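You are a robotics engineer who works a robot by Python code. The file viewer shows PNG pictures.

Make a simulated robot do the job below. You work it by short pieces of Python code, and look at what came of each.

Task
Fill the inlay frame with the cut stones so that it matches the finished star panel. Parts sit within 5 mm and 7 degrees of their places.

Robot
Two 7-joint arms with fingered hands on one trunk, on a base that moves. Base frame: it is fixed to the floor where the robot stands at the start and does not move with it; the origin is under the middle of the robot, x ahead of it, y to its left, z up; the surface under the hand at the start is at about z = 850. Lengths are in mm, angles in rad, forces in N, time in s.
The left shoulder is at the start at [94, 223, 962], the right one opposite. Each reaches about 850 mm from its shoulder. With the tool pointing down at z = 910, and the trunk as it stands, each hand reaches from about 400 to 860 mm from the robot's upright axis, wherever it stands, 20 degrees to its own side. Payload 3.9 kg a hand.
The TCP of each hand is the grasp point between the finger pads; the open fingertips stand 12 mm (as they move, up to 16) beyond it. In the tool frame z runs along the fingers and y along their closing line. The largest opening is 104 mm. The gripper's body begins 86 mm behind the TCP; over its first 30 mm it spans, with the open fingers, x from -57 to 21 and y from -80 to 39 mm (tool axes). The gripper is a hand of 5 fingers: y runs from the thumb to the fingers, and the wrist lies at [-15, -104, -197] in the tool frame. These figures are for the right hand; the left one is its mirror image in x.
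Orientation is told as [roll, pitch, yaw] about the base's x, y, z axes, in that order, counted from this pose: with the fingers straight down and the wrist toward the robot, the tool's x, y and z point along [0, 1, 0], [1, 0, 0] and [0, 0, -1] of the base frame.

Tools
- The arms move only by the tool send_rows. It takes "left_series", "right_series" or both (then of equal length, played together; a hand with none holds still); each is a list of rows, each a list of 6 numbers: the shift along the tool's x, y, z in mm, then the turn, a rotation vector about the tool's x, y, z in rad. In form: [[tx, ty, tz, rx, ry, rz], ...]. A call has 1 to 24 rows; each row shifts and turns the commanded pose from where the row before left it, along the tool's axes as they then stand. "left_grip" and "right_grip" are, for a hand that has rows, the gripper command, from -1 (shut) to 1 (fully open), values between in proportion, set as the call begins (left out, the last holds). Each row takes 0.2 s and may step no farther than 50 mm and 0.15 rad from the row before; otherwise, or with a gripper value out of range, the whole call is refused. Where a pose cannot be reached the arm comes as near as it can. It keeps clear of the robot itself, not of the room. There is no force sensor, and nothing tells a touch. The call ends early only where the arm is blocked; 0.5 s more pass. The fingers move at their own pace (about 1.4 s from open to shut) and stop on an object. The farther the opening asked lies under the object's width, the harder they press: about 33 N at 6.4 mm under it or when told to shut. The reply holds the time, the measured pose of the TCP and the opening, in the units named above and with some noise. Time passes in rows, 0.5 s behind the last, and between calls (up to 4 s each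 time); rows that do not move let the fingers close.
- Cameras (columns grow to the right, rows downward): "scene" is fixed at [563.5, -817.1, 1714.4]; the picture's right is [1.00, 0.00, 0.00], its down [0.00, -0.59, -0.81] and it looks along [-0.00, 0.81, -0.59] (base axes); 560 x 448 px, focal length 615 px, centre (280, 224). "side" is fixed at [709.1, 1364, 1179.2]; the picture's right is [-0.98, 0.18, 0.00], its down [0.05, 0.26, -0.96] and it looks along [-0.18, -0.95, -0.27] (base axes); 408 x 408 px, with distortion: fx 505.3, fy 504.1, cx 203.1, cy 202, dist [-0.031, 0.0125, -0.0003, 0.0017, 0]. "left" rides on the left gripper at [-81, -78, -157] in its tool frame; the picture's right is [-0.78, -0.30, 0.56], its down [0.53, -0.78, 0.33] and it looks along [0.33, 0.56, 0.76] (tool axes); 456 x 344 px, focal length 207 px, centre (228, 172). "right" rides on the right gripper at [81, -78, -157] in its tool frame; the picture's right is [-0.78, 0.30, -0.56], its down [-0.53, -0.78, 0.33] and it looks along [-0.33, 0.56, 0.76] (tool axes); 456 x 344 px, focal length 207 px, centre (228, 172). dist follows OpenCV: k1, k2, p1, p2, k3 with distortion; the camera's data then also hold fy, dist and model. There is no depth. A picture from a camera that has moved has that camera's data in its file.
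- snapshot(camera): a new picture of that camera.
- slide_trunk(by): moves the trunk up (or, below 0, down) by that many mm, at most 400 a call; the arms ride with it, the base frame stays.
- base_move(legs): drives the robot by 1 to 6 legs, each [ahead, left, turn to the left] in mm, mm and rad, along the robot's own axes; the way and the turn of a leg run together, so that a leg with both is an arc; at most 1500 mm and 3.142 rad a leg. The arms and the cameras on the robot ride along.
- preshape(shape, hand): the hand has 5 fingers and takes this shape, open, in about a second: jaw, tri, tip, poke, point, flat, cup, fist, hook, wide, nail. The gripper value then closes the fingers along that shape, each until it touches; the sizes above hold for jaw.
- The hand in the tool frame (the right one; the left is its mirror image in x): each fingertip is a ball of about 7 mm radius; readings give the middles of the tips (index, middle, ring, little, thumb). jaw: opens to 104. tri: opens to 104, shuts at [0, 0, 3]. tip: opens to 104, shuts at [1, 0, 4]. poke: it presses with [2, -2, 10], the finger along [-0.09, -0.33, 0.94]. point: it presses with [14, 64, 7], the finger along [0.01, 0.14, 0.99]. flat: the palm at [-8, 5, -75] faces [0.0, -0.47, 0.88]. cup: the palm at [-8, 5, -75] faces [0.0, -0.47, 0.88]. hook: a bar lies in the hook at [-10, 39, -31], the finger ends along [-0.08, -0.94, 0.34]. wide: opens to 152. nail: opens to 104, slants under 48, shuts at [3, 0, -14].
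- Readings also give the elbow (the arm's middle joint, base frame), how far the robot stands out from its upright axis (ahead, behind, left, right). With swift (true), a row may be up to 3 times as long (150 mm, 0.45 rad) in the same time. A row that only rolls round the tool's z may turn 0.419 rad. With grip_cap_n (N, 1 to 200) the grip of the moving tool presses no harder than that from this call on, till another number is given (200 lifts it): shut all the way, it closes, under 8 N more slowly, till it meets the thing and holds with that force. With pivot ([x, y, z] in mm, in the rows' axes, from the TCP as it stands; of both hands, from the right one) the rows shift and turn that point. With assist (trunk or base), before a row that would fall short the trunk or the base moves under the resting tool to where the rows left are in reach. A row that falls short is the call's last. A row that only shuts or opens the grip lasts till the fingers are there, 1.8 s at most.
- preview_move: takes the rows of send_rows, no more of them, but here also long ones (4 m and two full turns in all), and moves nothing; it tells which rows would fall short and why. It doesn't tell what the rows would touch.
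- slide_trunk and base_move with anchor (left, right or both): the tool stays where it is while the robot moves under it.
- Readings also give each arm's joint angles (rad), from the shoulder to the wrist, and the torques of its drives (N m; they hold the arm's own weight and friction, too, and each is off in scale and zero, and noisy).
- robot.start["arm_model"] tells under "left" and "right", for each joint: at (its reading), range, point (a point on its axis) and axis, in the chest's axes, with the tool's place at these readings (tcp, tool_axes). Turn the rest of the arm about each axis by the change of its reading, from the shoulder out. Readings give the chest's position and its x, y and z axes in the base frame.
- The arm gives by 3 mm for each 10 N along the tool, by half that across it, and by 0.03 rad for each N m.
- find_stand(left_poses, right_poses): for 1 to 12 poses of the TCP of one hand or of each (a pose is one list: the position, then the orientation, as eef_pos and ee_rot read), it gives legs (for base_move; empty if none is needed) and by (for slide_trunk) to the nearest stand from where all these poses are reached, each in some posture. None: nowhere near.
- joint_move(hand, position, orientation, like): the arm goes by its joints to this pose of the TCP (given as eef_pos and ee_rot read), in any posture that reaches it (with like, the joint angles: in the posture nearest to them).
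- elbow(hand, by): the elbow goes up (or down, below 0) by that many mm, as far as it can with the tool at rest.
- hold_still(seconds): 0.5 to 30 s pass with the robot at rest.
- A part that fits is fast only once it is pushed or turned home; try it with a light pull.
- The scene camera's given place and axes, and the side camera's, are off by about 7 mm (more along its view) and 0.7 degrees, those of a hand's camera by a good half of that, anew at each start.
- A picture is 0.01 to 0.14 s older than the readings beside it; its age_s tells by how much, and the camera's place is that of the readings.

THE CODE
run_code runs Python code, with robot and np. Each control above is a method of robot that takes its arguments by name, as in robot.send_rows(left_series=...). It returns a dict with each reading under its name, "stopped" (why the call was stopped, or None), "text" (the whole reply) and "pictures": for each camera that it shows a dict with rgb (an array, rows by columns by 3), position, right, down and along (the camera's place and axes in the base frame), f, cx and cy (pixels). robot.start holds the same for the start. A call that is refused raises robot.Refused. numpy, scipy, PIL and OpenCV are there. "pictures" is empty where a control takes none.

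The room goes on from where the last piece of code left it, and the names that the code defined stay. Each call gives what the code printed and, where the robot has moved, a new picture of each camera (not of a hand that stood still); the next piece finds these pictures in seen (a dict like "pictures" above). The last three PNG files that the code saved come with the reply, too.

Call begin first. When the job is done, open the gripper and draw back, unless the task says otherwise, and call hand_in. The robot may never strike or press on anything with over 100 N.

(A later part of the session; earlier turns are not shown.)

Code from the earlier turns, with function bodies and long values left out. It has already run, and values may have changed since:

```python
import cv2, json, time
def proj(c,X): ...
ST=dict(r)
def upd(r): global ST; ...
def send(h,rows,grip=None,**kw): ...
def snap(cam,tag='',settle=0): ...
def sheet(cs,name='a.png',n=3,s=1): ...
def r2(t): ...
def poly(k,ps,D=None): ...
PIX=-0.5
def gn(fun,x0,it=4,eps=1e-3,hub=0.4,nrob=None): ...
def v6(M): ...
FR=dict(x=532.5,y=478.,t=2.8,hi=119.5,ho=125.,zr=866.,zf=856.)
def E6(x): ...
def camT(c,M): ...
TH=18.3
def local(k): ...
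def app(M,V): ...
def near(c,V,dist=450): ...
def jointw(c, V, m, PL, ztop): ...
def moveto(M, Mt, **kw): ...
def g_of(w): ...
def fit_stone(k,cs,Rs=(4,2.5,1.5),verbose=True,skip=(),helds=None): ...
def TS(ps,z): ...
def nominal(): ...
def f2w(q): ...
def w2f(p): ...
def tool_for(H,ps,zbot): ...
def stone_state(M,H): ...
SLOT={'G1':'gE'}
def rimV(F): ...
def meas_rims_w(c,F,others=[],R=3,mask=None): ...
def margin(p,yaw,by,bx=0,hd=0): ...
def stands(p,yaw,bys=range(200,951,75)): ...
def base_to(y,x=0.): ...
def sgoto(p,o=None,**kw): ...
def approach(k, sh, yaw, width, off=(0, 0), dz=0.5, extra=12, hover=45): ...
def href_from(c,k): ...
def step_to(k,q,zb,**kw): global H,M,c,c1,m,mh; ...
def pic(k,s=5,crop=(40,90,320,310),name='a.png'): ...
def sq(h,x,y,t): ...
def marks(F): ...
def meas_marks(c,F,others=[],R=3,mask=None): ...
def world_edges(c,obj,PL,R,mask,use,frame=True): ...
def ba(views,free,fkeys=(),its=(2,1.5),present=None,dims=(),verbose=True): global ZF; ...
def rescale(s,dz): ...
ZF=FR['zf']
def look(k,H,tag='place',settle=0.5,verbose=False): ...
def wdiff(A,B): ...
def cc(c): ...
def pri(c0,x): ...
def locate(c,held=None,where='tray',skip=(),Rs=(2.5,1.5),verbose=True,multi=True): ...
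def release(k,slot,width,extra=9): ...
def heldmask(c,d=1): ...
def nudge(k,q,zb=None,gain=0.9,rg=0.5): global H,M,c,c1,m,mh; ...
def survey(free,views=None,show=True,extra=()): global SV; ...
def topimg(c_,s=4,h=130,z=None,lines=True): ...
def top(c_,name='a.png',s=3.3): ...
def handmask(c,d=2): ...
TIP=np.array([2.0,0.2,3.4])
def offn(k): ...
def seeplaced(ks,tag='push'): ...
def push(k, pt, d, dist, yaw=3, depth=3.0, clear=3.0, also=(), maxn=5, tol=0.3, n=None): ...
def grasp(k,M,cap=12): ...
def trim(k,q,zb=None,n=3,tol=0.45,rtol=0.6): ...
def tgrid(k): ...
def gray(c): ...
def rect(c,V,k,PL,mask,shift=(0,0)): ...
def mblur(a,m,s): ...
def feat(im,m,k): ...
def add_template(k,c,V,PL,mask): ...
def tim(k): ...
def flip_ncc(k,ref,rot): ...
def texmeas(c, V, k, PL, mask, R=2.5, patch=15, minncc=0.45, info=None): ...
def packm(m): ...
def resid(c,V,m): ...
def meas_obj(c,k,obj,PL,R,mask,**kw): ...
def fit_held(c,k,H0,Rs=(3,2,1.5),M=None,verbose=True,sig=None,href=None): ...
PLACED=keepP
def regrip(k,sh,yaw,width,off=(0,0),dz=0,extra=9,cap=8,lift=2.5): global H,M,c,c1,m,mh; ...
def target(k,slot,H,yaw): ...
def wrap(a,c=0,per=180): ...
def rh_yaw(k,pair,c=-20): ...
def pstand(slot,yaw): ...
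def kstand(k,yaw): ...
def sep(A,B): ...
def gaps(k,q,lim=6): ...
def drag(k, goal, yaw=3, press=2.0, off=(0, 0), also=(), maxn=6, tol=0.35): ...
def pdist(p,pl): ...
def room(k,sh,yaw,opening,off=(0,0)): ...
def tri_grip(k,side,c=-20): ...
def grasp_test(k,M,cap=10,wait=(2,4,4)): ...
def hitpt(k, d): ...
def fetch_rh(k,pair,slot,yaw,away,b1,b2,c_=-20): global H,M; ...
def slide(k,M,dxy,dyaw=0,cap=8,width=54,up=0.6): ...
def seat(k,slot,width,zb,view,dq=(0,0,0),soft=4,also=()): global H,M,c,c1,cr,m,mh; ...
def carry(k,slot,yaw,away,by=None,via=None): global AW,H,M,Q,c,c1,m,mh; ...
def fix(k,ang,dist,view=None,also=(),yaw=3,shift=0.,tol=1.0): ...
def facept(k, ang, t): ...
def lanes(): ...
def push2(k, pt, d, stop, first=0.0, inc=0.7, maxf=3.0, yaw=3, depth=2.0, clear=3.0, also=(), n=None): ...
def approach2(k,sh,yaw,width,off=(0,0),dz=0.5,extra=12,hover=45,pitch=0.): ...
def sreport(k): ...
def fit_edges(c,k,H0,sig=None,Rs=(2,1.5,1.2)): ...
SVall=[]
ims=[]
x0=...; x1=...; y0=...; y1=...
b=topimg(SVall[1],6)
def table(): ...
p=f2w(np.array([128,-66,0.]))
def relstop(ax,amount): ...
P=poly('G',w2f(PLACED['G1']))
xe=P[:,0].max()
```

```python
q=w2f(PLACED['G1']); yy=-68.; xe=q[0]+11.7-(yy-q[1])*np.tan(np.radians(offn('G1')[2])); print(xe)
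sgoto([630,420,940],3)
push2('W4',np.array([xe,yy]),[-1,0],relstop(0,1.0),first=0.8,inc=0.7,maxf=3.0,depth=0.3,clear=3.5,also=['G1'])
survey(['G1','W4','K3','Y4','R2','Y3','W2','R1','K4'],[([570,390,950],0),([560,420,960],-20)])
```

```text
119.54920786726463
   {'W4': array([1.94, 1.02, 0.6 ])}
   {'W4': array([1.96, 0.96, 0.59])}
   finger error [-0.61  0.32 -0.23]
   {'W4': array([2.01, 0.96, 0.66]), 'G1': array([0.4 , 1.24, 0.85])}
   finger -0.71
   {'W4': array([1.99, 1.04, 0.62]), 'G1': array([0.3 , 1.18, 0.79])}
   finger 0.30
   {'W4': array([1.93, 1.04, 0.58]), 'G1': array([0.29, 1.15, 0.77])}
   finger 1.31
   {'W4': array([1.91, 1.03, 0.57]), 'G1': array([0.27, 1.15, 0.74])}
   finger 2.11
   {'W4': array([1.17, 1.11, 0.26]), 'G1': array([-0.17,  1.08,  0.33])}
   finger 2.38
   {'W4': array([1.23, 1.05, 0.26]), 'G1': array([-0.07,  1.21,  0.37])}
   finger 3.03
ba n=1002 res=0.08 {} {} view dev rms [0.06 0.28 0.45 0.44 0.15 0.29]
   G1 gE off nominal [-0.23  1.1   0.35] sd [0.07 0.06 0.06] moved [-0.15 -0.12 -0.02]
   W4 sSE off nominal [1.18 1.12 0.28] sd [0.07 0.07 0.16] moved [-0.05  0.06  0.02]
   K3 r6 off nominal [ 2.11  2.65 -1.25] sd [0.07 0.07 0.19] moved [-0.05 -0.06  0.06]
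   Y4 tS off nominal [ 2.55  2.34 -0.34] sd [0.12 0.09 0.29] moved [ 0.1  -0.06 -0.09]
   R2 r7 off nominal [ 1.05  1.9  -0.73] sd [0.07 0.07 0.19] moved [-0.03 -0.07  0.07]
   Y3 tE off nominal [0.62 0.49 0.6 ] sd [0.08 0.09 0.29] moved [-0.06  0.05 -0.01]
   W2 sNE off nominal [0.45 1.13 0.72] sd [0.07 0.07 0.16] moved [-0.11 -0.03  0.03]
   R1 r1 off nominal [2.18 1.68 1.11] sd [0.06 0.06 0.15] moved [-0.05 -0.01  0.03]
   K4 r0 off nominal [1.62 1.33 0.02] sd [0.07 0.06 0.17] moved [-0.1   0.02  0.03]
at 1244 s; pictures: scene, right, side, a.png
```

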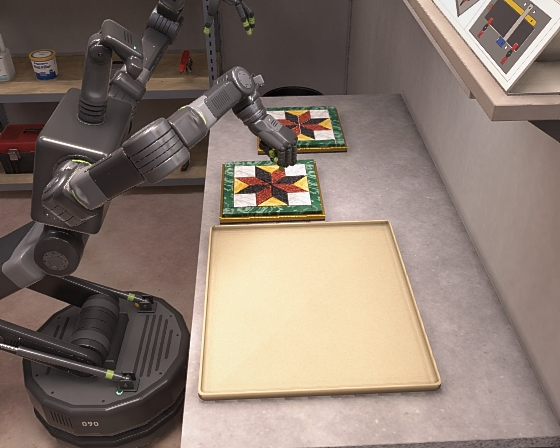

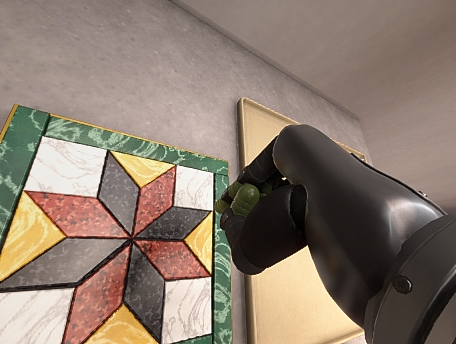

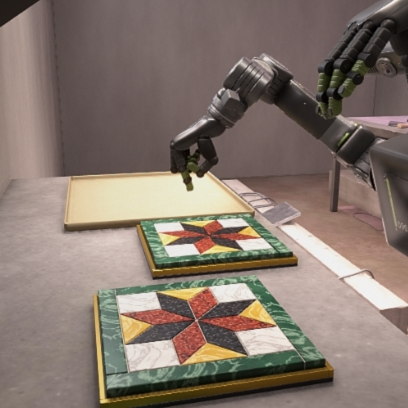

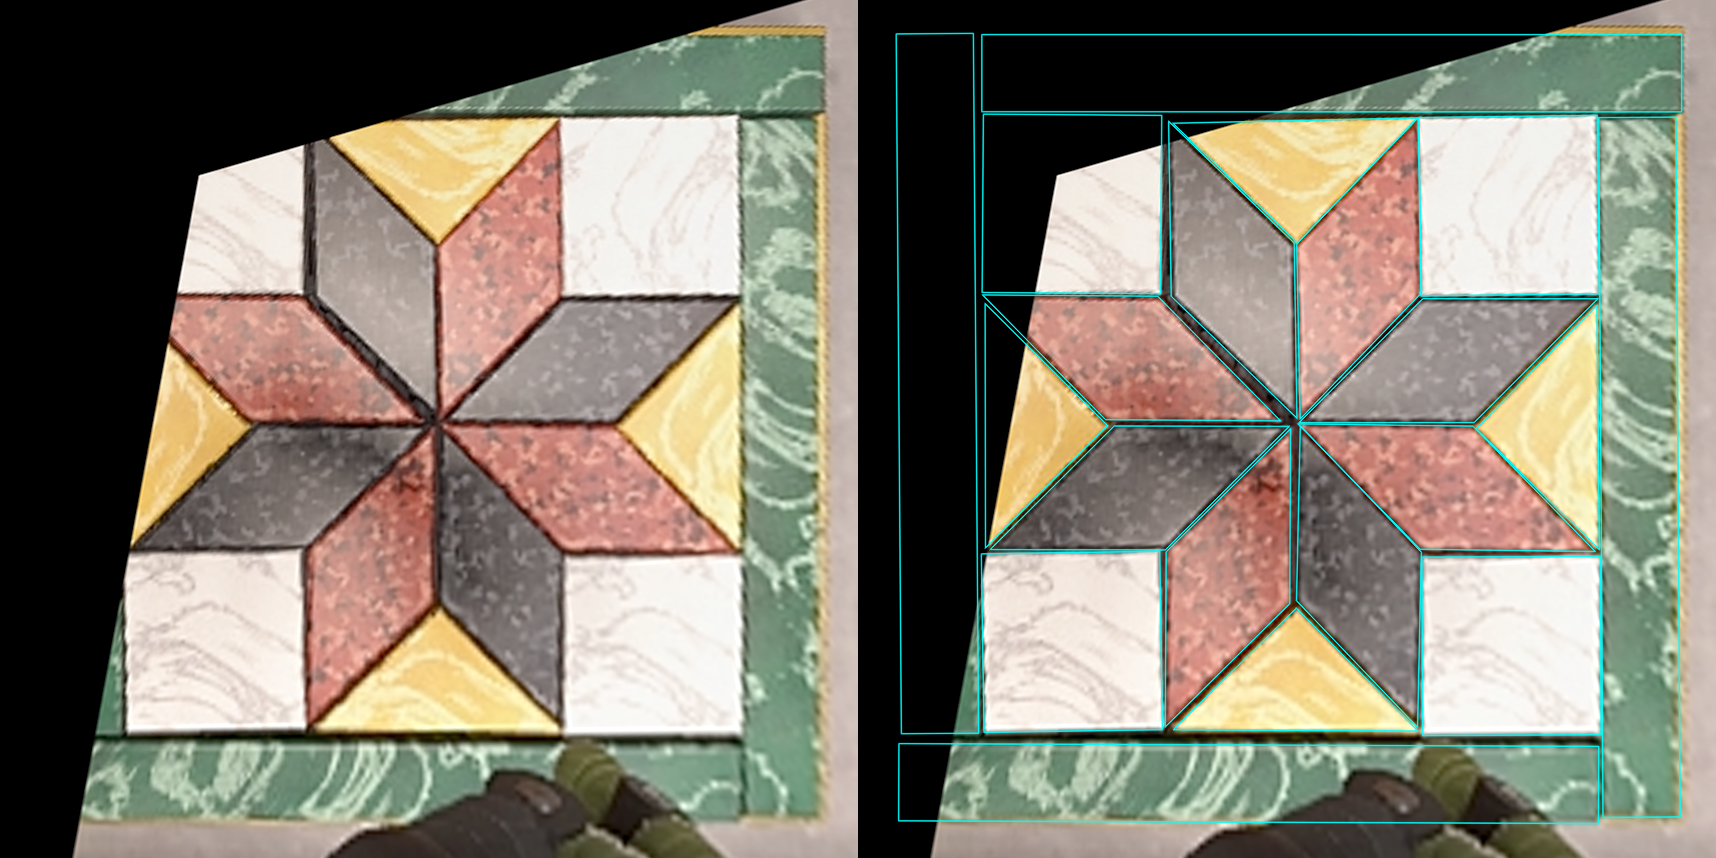

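```python
views=[([560,400,985],-20),([610,470,985],-50),([600,440,985],-85),([540,500,985],0),([500,430,975],10),([480,450,975],-25),([560,380,975],10)]
SVall=[]
for p_,o in views:
    sgoto(p_,o); SVall.append(snap('right','survey',0.5))
for x_ in SVall: locate(x_,None,'frame',verbose=False)
PL0={k:v.copy() for k,v in PLACED.items()}
MM,r,dv=ba(SVall,list(PLACED),its=(2.5,1.5,1.2),verbose=False)
mv=np.median([PLACED[k]-PL0[k] for k in PLACED],0); print('median shift of the fit',mv,'res',np.median(np.abs(r)))
# height and tilt of each stone, views held fixed
for k in PLACED:
    S0=TS(PLACED[k],ZF+TH); Vl=local(k[0]); ms=[]
    for c_ in SVall:
        ct=camT(c_,c_['loc']); tx=texmeas(ct,app(S0,Vl),k[0],[],handmask(c_),R=2.0)
        if len(tx)>3: ms.append((ct,packm(tx)))
    nr=sum(len(m_['t']) for _,m_ in ms)
    x,rr,C=gn(lambda x:np.concatenate([resid(ct,app(S0@E6(x),Vl),m_) for ct,m_ in ms]+[x/np.array([5,5,5,100,100,100])*0.3]),np.zeros(6),it=3,nrob=nr,hub=0.4)
    e=offn(k); print('%s %-3s off (%4.1f,%4.1f) = %.1f mm, %4.1f deg | views %d height %+.2f tilt %s | change %s'%(k,SLOT[k],e[0],e[1],np.hypot(*e[:2]),e[2],len(ms),x[2],np.degrees(x[3:5]/1000).round(1),(PLACED[k]-PL0[k]-mv).round(1)))
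top(SVall[1],'a.png')
```

```text
median shift of the fit [0.35 0.05 0.08] res 0.06690537076147746
G1 gE  off ( 0.1, 1.1) = 1.1 mm,  0.3 deg | views 7 height -0.00 tilt [1.2 0.1] | change [-0.  -0.  -0.1]
G3 gN  off ( 1.3, 1.1) = 1.7 mm,  0.1 deg | views 6 height -0.13 tilt [2.6 0.2] | change [ 0.1 -0.   0. ]
W2 sNE off ( 0.8, 1.2) = 1.4 mm,  0.7 deg | views 7 height +0.01 tilt [ 0.2 -0.1] | change [ 0.   0.  -0.1]
K4 r0  off ( 2.0, 1.3) = 2.4 mm, -0.0 deg | views 7 height +0.02 tilt [0.1 0.2] | change [ 0.  -0.  -0.1]
R1 r1  off ( 2.5, 1.7) = 3.0 mm,  1.1 deg | views 7 height +0.06 tilt [0.4 0. ] | change [ 0.  -0.  -0.1]
Y1 tN  off ( 2.9, 0.1) = 2.9 mm,  1.2 deg | views 6 height -0.04 tilt [ 0.7 -0.7] | change [ 0.   0.  -0.1]
K2 r2  off ( 3.3, 1.3) = 3.5 mm,  0.8 deg | views 7 height +0.02 tilt [-0.1  0. ] | change [-0.  -0.  -0.1]
W3 sNW off ( 1.8, 1.7) = 2.4 mm, -0.3 deg | views 5 height -0.09 tilt [-0.3 -0. ] | change [ 0.1 -0.   0. ]
Y3 tE  off ( 1.0, 0.5) = 1.1 mm,  0.8 deg | views 7 height +0.05 tilt [0.1 0.3] | change [-0.  -0.   0.1]
R2 r7  off ( 1.4, 1.9) = 2.4 mm, -0.7 deg | views 7 height +0.01 tilt [-0.3 -0.3] | change [-0.  -0.  -0.1]
W4 sSE off ( 1.5, 1.2) = 1.9 mm,  0.3 deg | views 6 height -0.13 tilt [0.4 0.1] | change [-0.1  0.  -0. ]
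K3 r6  off ( 2.5, 2.7) = 3.6 mm, -1.2 deg | views 7 height -0.02 tilt [ 0.1 -0.2] | change [-0. -0.  0.]
R4 r3  off ( 0.3, 2.2) = 2.2 mm, -0.3 deg | views 7 height +0.02 tilt [ 0.1 -0.1] | change [ 0. -0.  0.]
K1 r4  off ( 2.8, 1.9) = 3.3 mm, -0.0 deg | views 7 height -0.00 tilt [0.3 0.1] | change [ 0.  0. -0.]
R3 r5  off ( 1.8, 2.2) = 2.9 mm, -0.2 deg | views 7 height +0.01 tilt [0.1 0.1] | change [-0.  0.  0.]
W1 sSW off ( 1.7, 2.4) = 3.0 mm,  1.0 deg | views 6 height -0.01 tilt [ 0.5 -0.1] | change [-0.  0.  0.]
Y2 tW  off ( 2.3, 1.2) = 2.6 mm,  0.2 deg | views 7 height +0.00 tilt [-0.4 -0. ] | change [0. 0. 0.]
G2 gW  off ( 1.2, 1.4) = 1.8 mm,  0.6 deg | views 6 height -0.04 tilt [-0.4  0.3] | change [0.  0.  0.1]
Y4 tS  off ( 2.8, 2.5) = 3.8 mm, -0.2 deg | views 4 height -0.15 tilt [-0.7  0.5] | change [-0.1  0.1  0. ]
G4 gS  off ( 1.0,-0.4) = 1.1 mm, -0.2 deg | views 7 height +0.01 tilt [-0.3  0.2] | change [-0.1  0.  -0. ]
at 1259 s; pictures: scene, right, side, a.png
```

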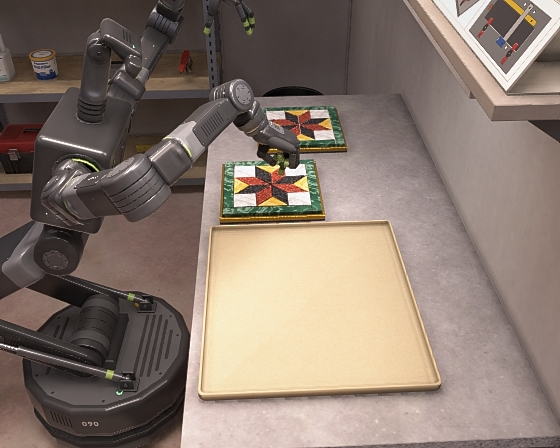

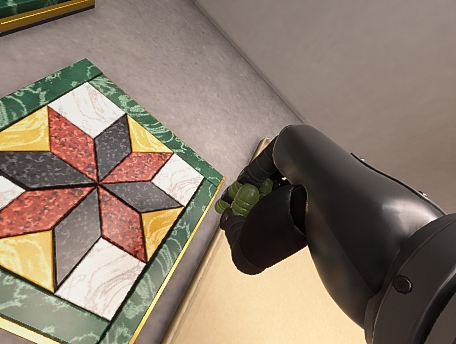

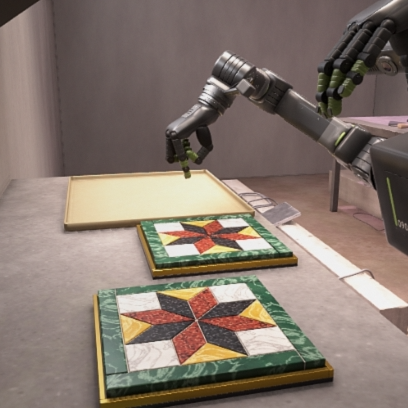

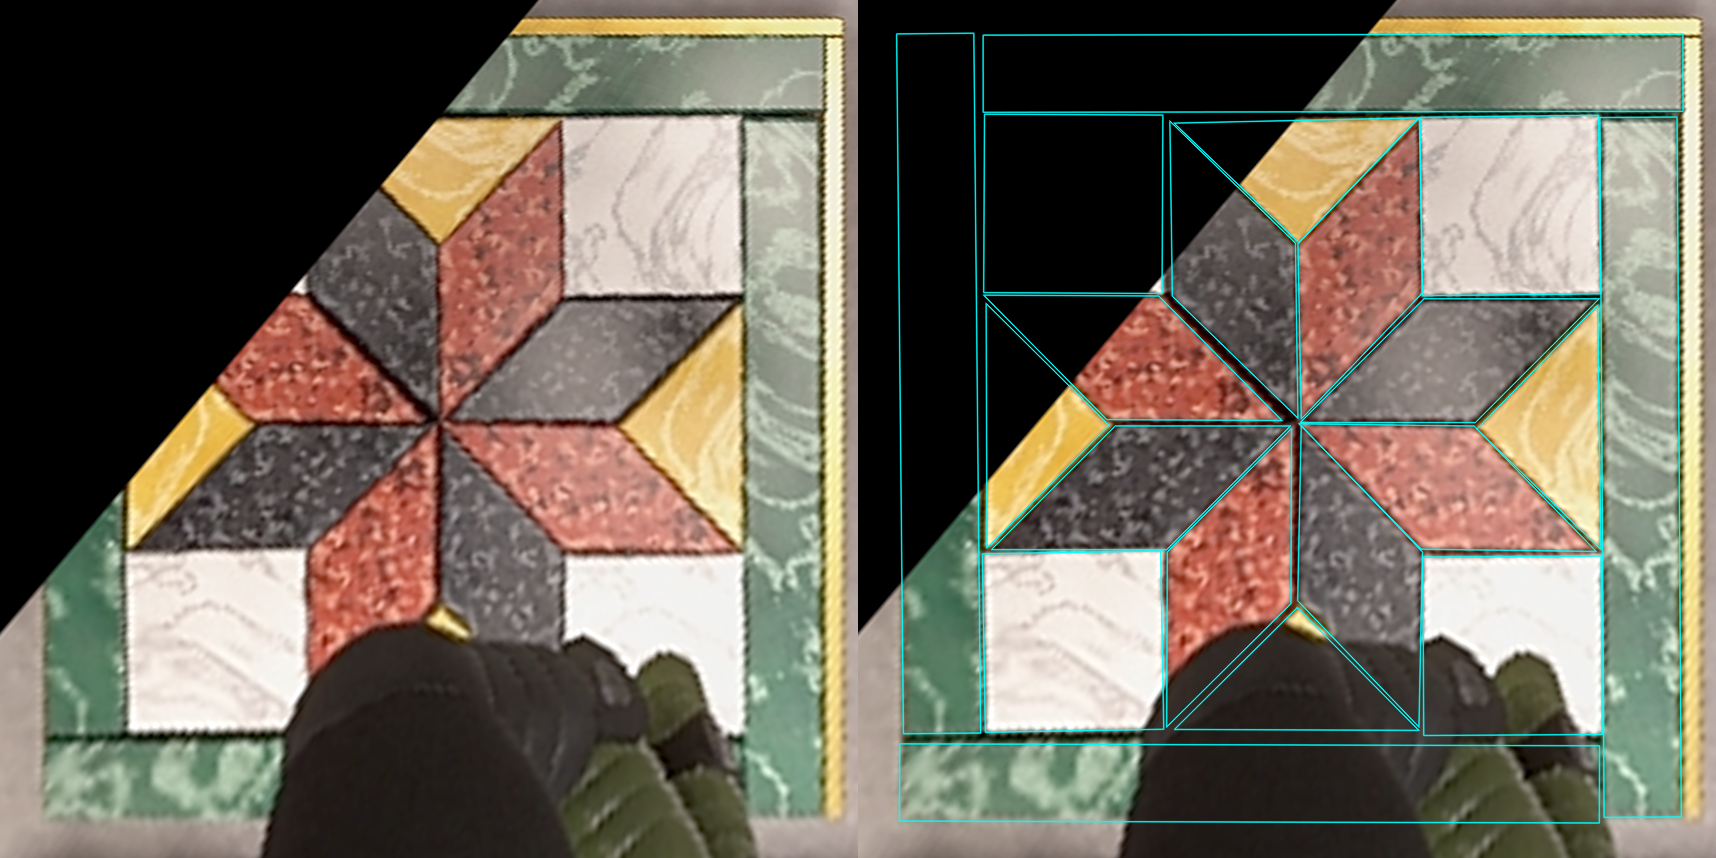

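```python
sgoto([520,300,1040],0)
sgoto([450,230,1090],0)
upd(robot.preshape(shape='jaw',hand='right')); send('right',[[0]*6],grip=1,grip_cap_n=200)
upd(robot.hold_still(seconds=3))
def panel(c_,x,y,t,s=3,h=132):
    xs=np.arange(-h,h,1/s); X,Y=np.meshgrid(xs,-xs); W=np.stack([X,Y],-1)@r2(t).T+[x,y]
    uv=(proj(c_,np.dstack([W,np.full_like(X,ZF+TH)]))+PIX).astype(np.float32); im=cv2.remap(c_['rgb'],uv[...,0],uv[...,1],cv2.INTER_CUBIC)
    return (255*(im/255.)**0.75).astype(np.uint8)
cl=snap('left','final',0); cs=snap('side','final',0)
sheet([panel(cl,FR['rx'],FR['ry'],FR['rt']),panel(cs,FR['rx'],FR['ry'],FR['rt']),topimg(SVall[3],3,132,lines=False),panel(cs,FR['x'],FR['y'],FR['t'])],'a.png',2)
print(ST['right_eef_pos'],ST['right_opening'],ST['left_eef_pos'],ST['left_opening'])
```

```text
[451.9, 229.1, 1091.0] 98.9 [414.7, 837.8, 1141.4] 103.9
at 1266 s; pictures: scene, right, side, a.png
```

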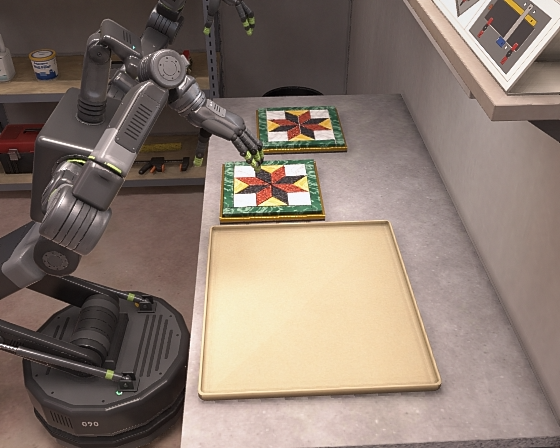

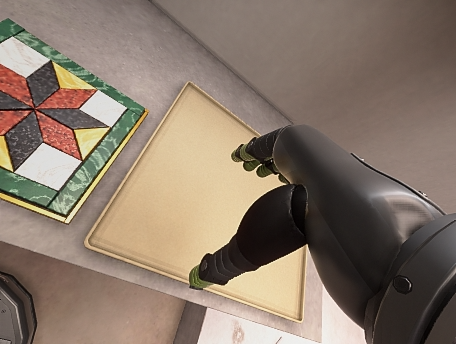

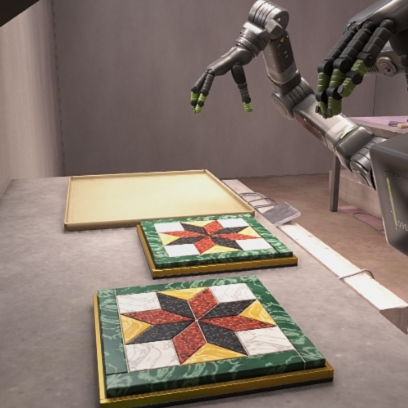

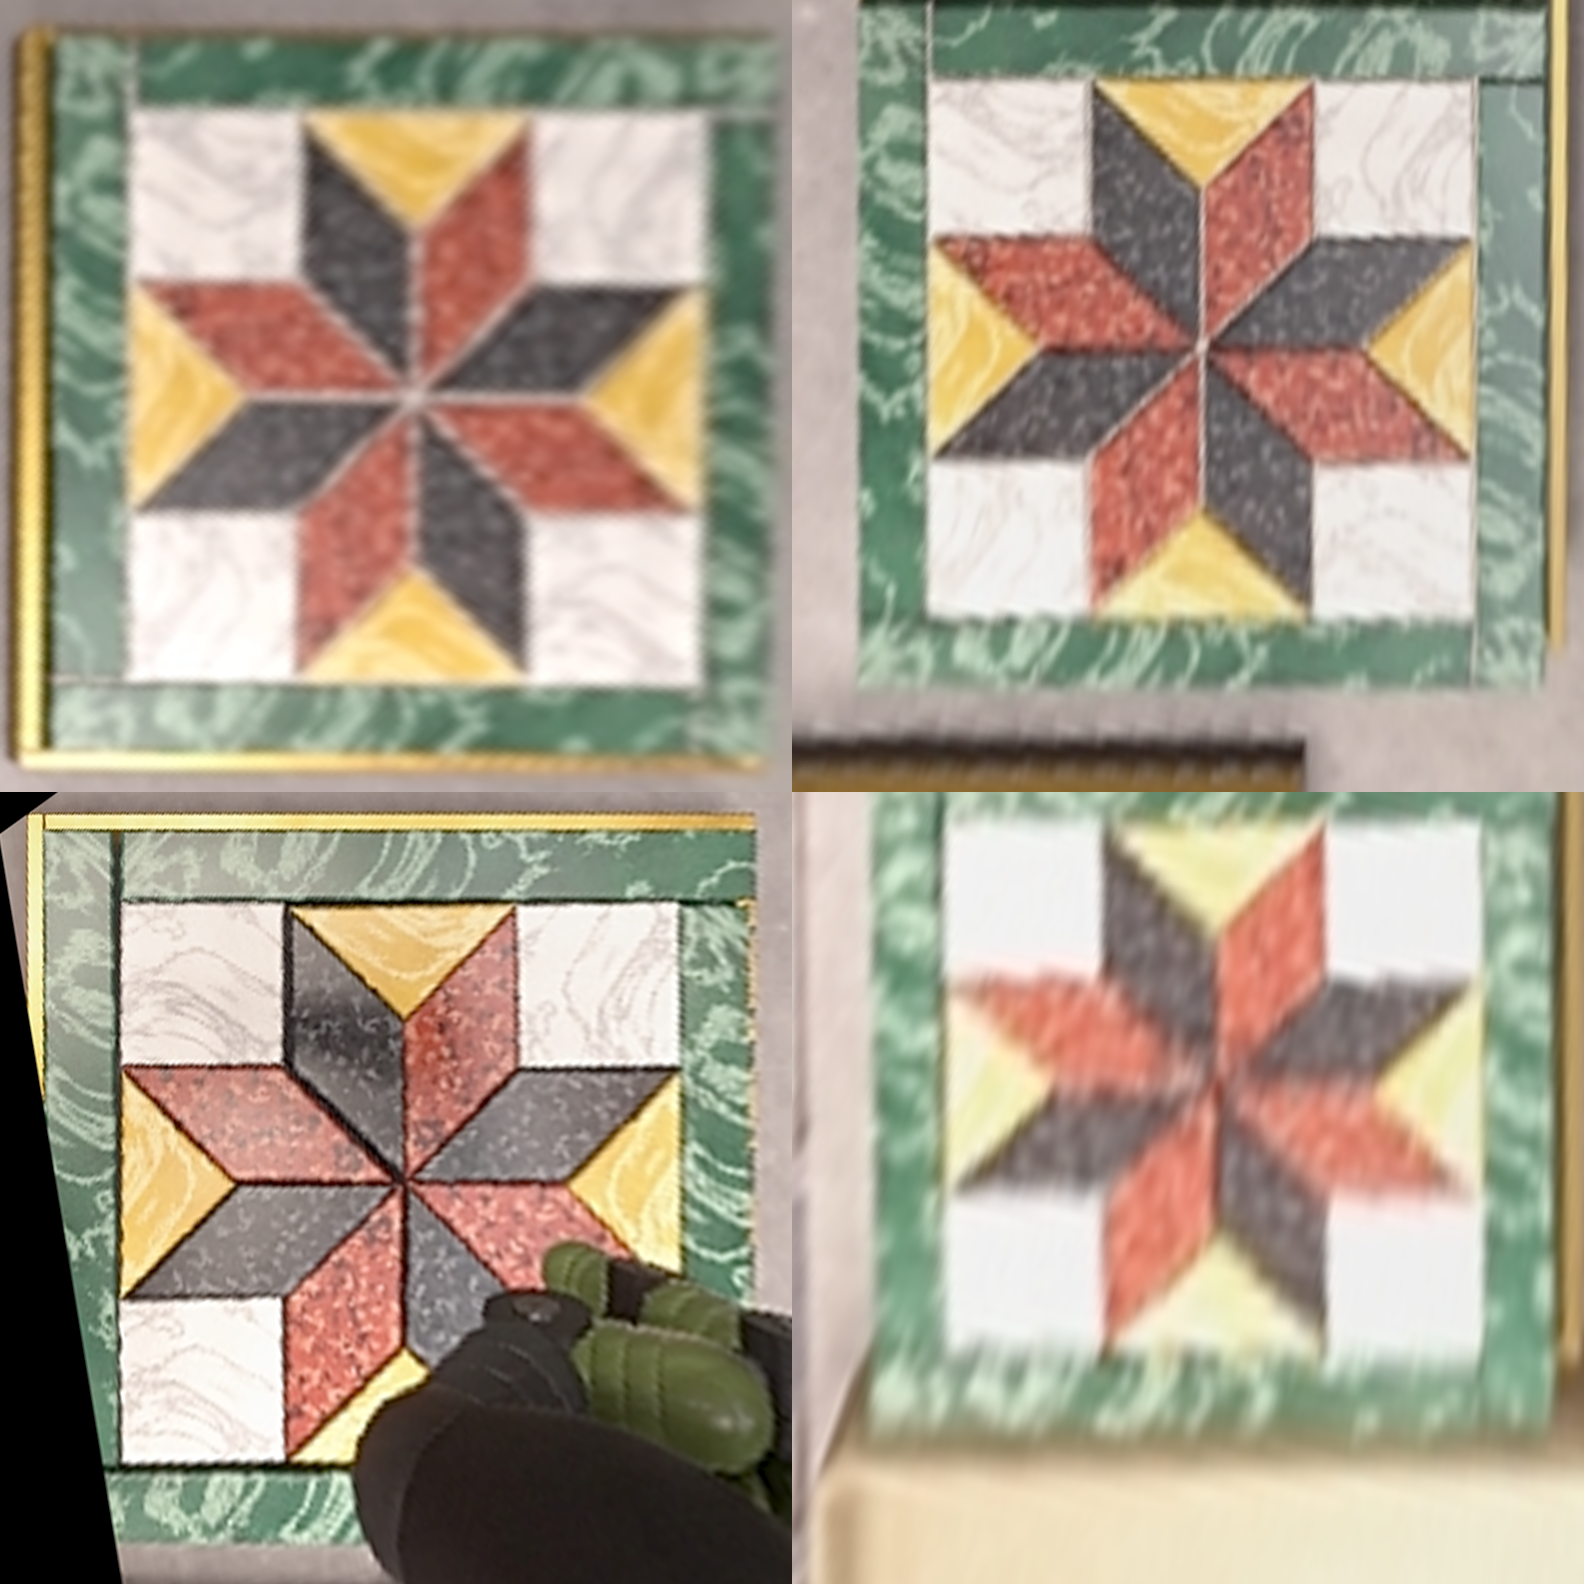

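Request:
hand_in()

```text
Handed in.
```

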